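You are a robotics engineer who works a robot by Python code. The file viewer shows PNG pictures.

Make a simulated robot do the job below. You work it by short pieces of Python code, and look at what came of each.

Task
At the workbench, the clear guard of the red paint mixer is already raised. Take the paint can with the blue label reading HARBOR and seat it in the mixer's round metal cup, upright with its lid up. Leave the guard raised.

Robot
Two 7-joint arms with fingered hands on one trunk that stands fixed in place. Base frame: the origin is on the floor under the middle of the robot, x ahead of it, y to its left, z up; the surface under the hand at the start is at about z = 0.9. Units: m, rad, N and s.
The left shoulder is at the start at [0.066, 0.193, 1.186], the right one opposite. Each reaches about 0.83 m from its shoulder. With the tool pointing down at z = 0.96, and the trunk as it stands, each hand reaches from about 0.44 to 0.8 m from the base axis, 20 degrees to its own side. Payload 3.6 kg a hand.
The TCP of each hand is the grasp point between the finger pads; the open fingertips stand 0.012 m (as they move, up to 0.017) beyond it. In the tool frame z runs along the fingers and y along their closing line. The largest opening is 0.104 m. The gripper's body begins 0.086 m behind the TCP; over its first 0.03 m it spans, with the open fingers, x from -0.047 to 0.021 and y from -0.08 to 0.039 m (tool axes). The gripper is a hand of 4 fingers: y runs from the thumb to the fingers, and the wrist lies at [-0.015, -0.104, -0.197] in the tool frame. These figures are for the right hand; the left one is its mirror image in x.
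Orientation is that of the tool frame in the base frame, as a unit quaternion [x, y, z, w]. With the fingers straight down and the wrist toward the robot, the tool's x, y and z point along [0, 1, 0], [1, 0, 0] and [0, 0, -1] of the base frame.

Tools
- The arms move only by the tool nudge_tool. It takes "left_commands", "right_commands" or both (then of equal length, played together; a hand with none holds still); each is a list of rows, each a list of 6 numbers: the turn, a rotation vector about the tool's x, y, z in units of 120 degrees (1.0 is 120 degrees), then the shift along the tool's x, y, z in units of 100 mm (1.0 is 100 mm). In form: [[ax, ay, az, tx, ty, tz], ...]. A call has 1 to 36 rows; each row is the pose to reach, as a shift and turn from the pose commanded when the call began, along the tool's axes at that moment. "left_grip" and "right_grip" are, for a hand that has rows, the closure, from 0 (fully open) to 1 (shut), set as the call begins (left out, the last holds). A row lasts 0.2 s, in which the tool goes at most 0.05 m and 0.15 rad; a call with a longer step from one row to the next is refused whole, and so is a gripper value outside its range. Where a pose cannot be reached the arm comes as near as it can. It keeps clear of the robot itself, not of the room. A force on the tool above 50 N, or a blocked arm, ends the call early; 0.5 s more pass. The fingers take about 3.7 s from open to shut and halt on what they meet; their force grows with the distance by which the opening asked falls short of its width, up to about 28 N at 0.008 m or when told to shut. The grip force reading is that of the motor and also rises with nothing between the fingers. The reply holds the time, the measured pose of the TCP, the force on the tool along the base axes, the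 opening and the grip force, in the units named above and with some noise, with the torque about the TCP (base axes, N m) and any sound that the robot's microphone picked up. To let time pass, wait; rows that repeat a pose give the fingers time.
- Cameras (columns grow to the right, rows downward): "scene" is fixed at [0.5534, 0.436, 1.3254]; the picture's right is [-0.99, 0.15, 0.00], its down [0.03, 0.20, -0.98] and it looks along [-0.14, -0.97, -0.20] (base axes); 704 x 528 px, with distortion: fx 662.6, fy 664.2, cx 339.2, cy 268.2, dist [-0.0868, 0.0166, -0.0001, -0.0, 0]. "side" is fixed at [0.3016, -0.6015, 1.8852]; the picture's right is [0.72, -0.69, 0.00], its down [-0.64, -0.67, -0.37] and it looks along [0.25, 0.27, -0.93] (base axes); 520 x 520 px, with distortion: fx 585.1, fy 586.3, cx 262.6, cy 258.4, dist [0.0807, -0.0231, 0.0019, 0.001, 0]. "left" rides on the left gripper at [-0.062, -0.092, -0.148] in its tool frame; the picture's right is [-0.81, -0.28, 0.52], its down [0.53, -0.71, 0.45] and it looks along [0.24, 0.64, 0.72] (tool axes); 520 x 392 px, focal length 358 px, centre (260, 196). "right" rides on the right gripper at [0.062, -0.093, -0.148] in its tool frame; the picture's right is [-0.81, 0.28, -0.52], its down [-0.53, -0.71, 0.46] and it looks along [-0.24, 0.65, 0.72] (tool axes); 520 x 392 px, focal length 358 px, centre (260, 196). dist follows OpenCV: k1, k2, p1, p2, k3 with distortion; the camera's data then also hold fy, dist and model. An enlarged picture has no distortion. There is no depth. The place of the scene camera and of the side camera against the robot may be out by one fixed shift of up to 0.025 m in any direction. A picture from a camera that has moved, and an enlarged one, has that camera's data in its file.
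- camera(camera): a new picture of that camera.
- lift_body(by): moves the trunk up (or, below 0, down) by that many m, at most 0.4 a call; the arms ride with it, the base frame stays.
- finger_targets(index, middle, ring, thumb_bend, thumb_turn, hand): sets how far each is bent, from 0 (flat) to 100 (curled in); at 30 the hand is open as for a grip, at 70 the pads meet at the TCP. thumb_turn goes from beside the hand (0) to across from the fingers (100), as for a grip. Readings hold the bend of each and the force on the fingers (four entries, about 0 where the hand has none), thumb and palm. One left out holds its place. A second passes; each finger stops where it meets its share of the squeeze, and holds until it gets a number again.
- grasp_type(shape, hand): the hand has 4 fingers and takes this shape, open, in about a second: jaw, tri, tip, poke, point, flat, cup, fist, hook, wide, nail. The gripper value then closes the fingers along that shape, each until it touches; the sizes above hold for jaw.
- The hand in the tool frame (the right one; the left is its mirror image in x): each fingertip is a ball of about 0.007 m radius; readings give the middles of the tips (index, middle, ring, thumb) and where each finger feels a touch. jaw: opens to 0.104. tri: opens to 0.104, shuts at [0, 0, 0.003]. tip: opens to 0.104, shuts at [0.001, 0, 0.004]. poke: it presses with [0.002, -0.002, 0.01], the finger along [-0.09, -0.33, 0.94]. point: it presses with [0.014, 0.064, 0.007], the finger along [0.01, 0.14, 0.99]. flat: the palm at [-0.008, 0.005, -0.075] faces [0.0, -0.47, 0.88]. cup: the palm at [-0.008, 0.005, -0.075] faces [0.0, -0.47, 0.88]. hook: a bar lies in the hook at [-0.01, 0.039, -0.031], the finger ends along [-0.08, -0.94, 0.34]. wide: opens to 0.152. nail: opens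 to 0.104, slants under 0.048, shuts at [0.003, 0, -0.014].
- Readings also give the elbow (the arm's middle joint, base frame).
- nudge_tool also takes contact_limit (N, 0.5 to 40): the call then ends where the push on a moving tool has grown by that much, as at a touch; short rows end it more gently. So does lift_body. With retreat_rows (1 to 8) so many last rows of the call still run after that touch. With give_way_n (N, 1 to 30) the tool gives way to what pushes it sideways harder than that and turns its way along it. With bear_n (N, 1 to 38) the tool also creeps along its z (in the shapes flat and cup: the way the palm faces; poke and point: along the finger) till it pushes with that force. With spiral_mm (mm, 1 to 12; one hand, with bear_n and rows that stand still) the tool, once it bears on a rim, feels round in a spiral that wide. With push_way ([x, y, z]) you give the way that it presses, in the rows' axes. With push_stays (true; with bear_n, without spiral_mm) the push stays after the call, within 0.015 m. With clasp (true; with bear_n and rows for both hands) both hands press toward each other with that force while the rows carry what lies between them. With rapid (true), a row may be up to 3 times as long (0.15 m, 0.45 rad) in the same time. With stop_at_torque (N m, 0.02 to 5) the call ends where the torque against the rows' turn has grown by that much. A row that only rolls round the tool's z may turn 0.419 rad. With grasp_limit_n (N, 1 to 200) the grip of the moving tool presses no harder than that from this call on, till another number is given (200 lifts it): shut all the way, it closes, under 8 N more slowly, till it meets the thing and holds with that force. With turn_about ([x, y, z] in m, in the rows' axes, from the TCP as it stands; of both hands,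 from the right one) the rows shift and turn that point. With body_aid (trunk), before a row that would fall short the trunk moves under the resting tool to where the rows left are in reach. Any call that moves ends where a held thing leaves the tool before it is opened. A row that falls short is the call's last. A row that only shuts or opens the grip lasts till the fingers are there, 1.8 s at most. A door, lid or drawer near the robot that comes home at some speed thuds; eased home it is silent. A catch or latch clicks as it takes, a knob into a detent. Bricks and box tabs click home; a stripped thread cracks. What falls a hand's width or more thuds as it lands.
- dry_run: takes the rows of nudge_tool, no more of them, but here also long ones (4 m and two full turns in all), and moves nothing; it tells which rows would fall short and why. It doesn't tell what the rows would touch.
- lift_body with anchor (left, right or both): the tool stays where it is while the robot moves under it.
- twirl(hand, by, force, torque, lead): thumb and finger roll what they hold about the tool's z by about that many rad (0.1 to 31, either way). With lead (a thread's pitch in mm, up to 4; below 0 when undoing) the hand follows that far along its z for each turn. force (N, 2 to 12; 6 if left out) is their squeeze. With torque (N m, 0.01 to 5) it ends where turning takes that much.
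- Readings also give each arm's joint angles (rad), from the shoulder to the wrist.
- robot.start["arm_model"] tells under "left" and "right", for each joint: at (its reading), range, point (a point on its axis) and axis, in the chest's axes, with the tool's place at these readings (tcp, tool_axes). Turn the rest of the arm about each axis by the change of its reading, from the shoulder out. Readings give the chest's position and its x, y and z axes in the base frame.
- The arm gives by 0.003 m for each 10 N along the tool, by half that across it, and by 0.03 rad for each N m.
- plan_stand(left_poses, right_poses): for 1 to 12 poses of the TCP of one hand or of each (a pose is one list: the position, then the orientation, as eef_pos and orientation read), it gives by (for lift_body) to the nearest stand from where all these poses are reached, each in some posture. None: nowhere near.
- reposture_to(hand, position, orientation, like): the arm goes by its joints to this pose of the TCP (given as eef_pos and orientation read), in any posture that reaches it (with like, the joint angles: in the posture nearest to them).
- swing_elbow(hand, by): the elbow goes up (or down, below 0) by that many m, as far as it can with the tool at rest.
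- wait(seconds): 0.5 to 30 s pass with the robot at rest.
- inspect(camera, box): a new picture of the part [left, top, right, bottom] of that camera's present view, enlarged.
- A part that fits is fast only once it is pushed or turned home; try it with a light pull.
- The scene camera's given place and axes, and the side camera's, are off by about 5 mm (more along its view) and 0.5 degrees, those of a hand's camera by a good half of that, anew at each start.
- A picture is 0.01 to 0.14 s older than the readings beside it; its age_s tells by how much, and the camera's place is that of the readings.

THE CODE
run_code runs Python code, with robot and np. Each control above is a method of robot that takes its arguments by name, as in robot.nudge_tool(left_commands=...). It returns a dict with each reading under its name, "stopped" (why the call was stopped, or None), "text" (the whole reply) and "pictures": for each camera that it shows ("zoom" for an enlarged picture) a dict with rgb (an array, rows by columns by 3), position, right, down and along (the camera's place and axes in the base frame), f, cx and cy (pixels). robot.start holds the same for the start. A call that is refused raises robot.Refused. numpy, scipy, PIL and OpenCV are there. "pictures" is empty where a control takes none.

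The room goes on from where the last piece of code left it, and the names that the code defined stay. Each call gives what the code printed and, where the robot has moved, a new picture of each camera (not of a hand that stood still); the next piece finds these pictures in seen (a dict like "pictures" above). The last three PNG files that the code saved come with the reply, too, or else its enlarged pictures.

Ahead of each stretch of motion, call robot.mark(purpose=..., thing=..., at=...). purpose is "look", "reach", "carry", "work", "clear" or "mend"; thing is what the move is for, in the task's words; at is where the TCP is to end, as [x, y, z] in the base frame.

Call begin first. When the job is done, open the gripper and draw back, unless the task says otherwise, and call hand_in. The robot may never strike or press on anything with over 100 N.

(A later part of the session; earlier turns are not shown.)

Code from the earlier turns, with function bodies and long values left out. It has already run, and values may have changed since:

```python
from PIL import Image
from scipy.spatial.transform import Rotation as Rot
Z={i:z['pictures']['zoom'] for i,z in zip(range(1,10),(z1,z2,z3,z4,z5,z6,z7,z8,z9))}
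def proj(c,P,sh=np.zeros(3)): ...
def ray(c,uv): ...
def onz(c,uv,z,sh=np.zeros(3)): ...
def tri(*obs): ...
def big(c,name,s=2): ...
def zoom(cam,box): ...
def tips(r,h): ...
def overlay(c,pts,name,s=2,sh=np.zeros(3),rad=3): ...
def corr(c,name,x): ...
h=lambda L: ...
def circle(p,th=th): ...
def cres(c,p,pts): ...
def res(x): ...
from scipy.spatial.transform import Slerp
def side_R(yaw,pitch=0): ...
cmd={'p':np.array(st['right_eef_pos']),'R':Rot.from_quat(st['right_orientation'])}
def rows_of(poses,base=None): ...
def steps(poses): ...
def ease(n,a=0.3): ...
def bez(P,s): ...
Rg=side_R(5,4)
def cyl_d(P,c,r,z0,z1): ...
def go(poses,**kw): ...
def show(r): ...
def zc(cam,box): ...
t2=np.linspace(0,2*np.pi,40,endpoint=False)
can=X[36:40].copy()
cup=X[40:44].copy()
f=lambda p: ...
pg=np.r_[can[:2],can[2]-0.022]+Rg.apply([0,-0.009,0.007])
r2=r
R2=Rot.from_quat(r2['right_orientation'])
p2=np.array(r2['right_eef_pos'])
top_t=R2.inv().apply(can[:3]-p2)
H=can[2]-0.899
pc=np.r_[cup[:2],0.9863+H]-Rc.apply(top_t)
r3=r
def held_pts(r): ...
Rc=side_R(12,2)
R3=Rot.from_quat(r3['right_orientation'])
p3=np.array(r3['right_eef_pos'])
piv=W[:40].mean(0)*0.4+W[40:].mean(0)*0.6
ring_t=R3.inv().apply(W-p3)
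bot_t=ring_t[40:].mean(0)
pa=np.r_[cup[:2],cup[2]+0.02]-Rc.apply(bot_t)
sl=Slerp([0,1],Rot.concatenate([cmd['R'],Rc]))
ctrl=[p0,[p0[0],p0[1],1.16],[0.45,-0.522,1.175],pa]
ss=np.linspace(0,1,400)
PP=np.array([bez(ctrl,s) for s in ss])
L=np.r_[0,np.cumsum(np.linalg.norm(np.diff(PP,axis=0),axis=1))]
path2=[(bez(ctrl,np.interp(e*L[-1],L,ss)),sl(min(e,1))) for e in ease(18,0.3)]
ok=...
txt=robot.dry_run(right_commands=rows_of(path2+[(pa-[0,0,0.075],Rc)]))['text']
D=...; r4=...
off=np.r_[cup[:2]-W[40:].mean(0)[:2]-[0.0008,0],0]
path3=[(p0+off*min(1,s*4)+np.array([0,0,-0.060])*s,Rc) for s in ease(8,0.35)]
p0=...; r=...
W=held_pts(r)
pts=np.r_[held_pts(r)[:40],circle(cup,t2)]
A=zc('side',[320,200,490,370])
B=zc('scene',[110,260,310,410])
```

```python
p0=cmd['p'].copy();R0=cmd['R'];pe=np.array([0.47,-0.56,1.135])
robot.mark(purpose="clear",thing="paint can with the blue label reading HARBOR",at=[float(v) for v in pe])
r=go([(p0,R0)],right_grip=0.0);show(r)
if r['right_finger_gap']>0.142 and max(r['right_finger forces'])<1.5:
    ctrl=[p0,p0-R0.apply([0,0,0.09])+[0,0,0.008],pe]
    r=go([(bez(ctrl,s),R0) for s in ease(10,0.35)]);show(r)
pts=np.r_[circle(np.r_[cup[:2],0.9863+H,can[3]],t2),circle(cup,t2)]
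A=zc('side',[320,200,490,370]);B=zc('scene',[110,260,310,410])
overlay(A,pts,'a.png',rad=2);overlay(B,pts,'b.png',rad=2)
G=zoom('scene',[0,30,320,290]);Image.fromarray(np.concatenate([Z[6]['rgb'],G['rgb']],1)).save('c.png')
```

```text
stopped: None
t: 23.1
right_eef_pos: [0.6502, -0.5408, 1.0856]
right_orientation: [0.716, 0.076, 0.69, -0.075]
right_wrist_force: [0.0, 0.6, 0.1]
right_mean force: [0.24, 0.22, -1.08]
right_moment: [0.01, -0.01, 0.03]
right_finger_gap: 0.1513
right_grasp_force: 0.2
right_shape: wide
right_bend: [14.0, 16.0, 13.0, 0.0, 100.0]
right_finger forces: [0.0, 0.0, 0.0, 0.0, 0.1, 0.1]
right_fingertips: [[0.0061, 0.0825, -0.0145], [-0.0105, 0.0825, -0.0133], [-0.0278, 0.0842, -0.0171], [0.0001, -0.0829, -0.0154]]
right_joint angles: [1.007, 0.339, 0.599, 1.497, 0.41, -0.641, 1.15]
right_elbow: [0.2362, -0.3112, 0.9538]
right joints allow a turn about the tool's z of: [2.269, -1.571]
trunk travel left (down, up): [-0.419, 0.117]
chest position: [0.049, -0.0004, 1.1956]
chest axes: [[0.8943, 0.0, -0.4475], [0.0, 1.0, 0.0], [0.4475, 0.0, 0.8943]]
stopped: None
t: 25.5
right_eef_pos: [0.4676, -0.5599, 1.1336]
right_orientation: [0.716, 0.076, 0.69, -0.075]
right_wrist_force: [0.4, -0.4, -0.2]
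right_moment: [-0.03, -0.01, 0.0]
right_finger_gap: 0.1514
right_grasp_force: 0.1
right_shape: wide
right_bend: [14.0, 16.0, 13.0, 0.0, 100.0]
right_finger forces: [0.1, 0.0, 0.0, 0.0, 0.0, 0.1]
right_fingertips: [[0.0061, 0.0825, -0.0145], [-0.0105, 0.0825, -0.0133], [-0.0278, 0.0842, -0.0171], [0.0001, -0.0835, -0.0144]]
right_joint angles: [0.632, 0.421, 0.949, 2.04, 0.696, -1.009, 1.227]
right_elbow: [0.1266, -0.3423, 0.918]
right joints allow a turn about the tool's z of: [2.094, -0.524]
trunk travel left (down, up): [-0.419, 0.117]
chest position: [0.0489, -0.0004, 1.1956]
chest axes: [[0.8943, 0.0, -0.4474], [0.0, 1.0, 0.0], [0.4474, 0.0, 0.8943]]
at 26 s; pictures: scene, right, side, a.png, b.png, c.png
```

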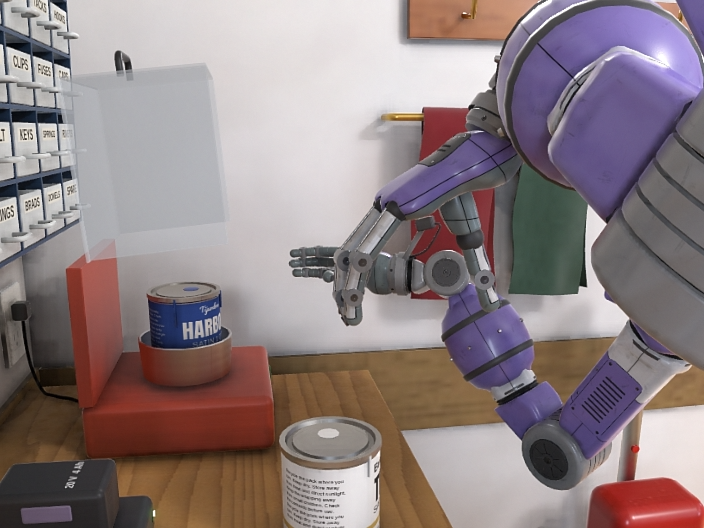

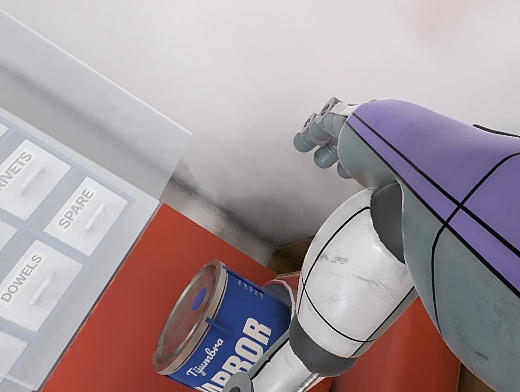

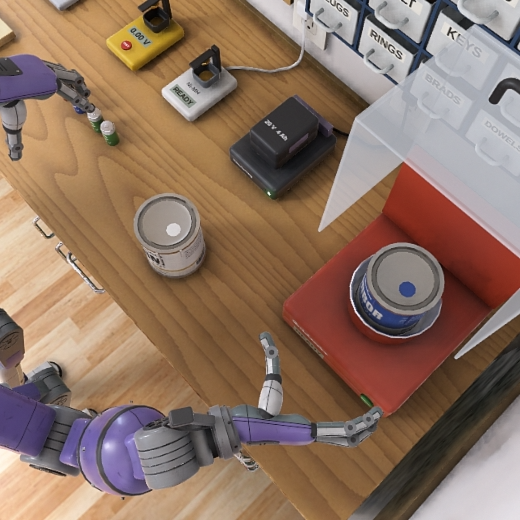

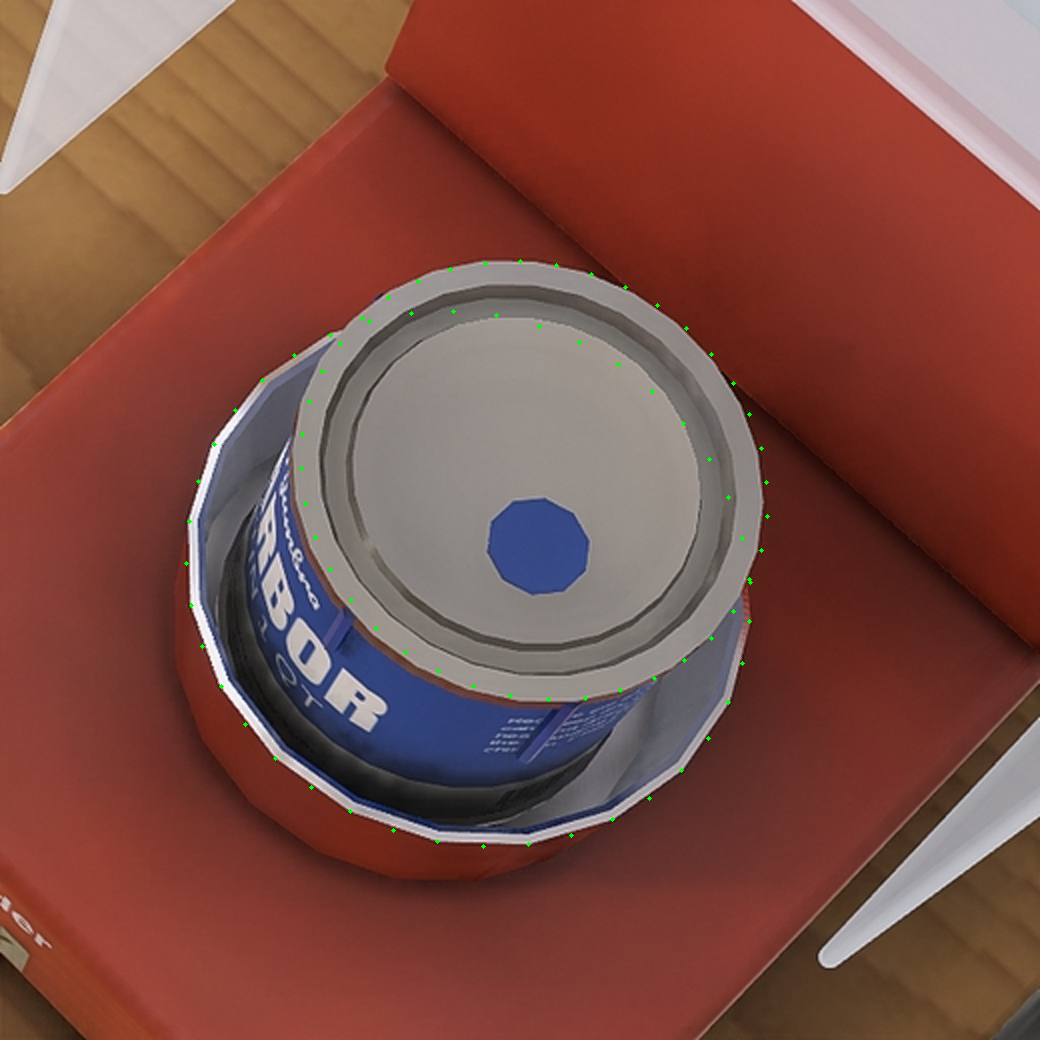

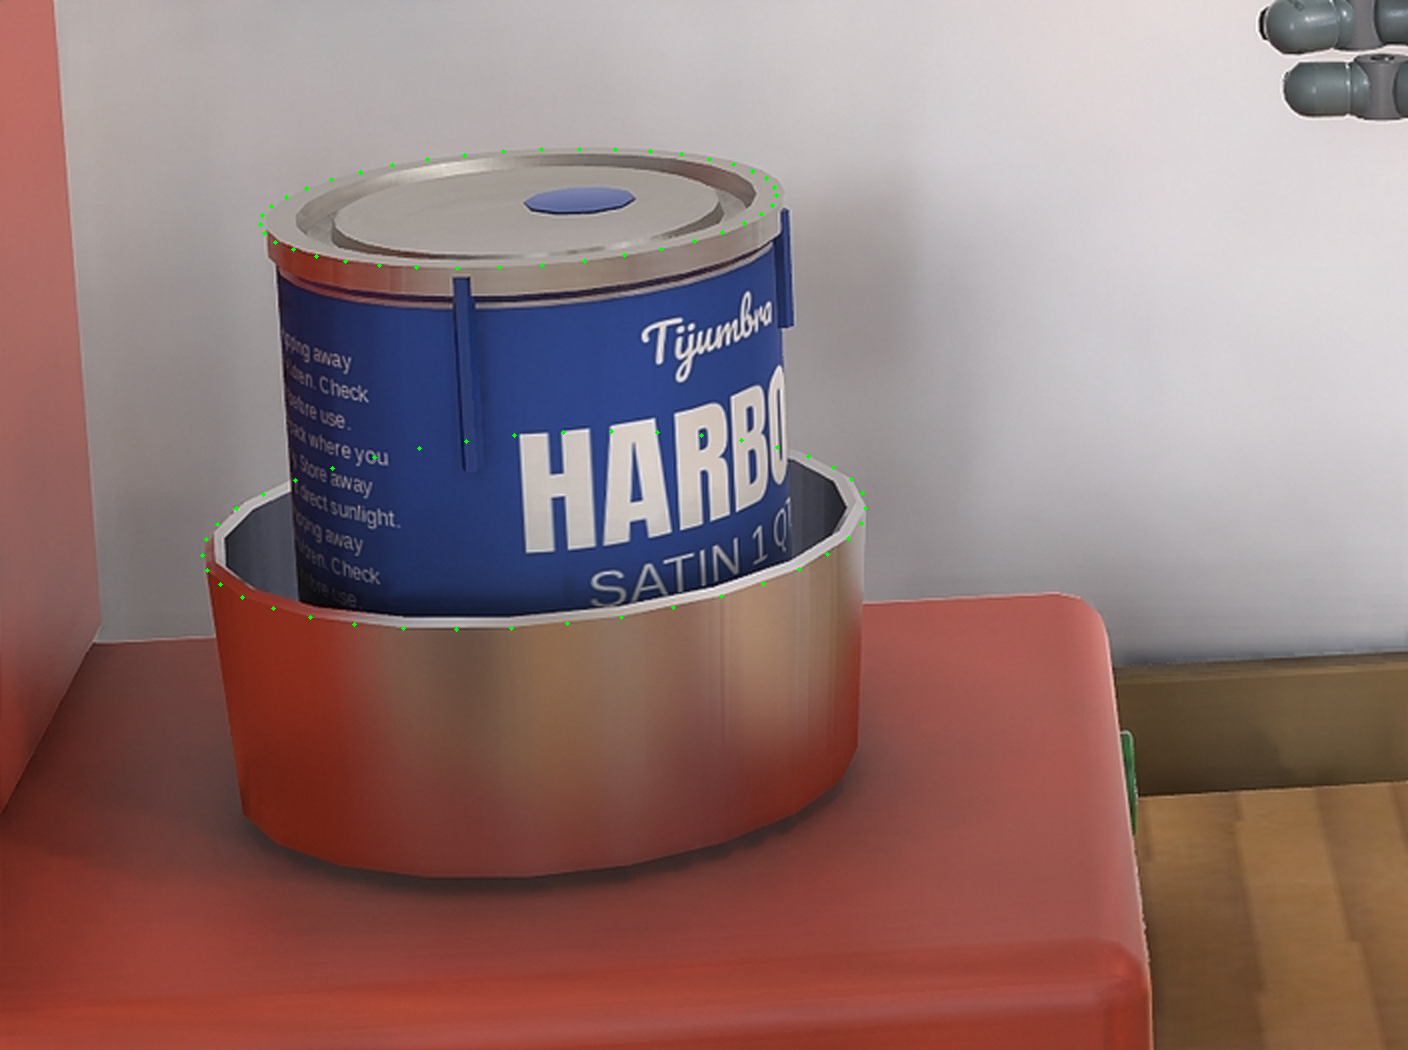

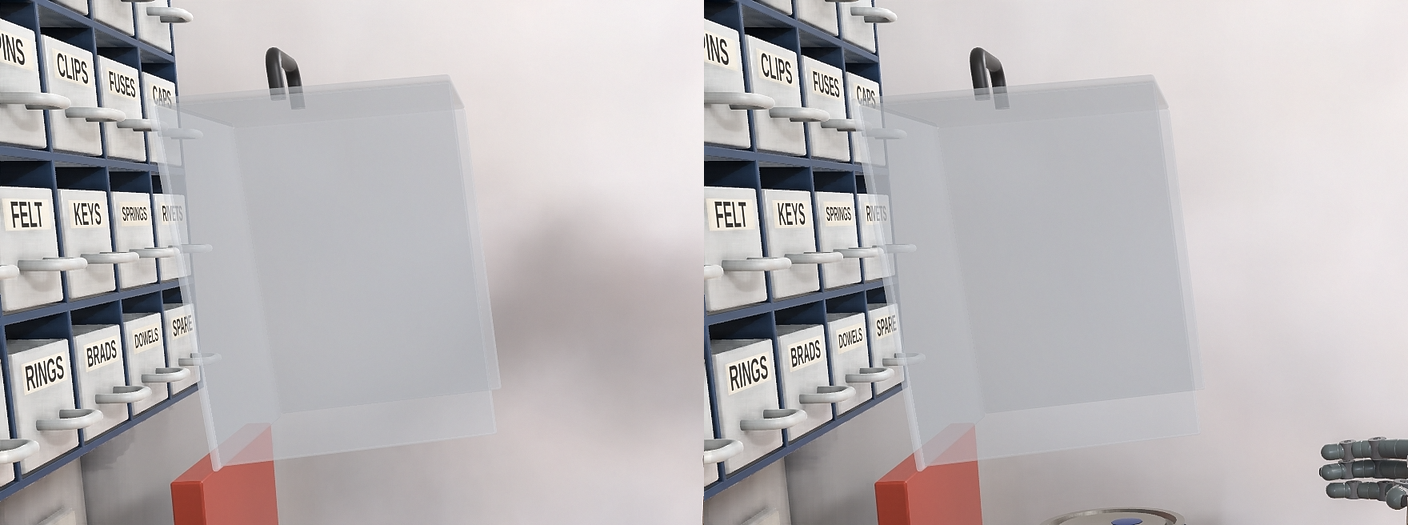

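Request:
hand_in()

```text
Handed in.
```

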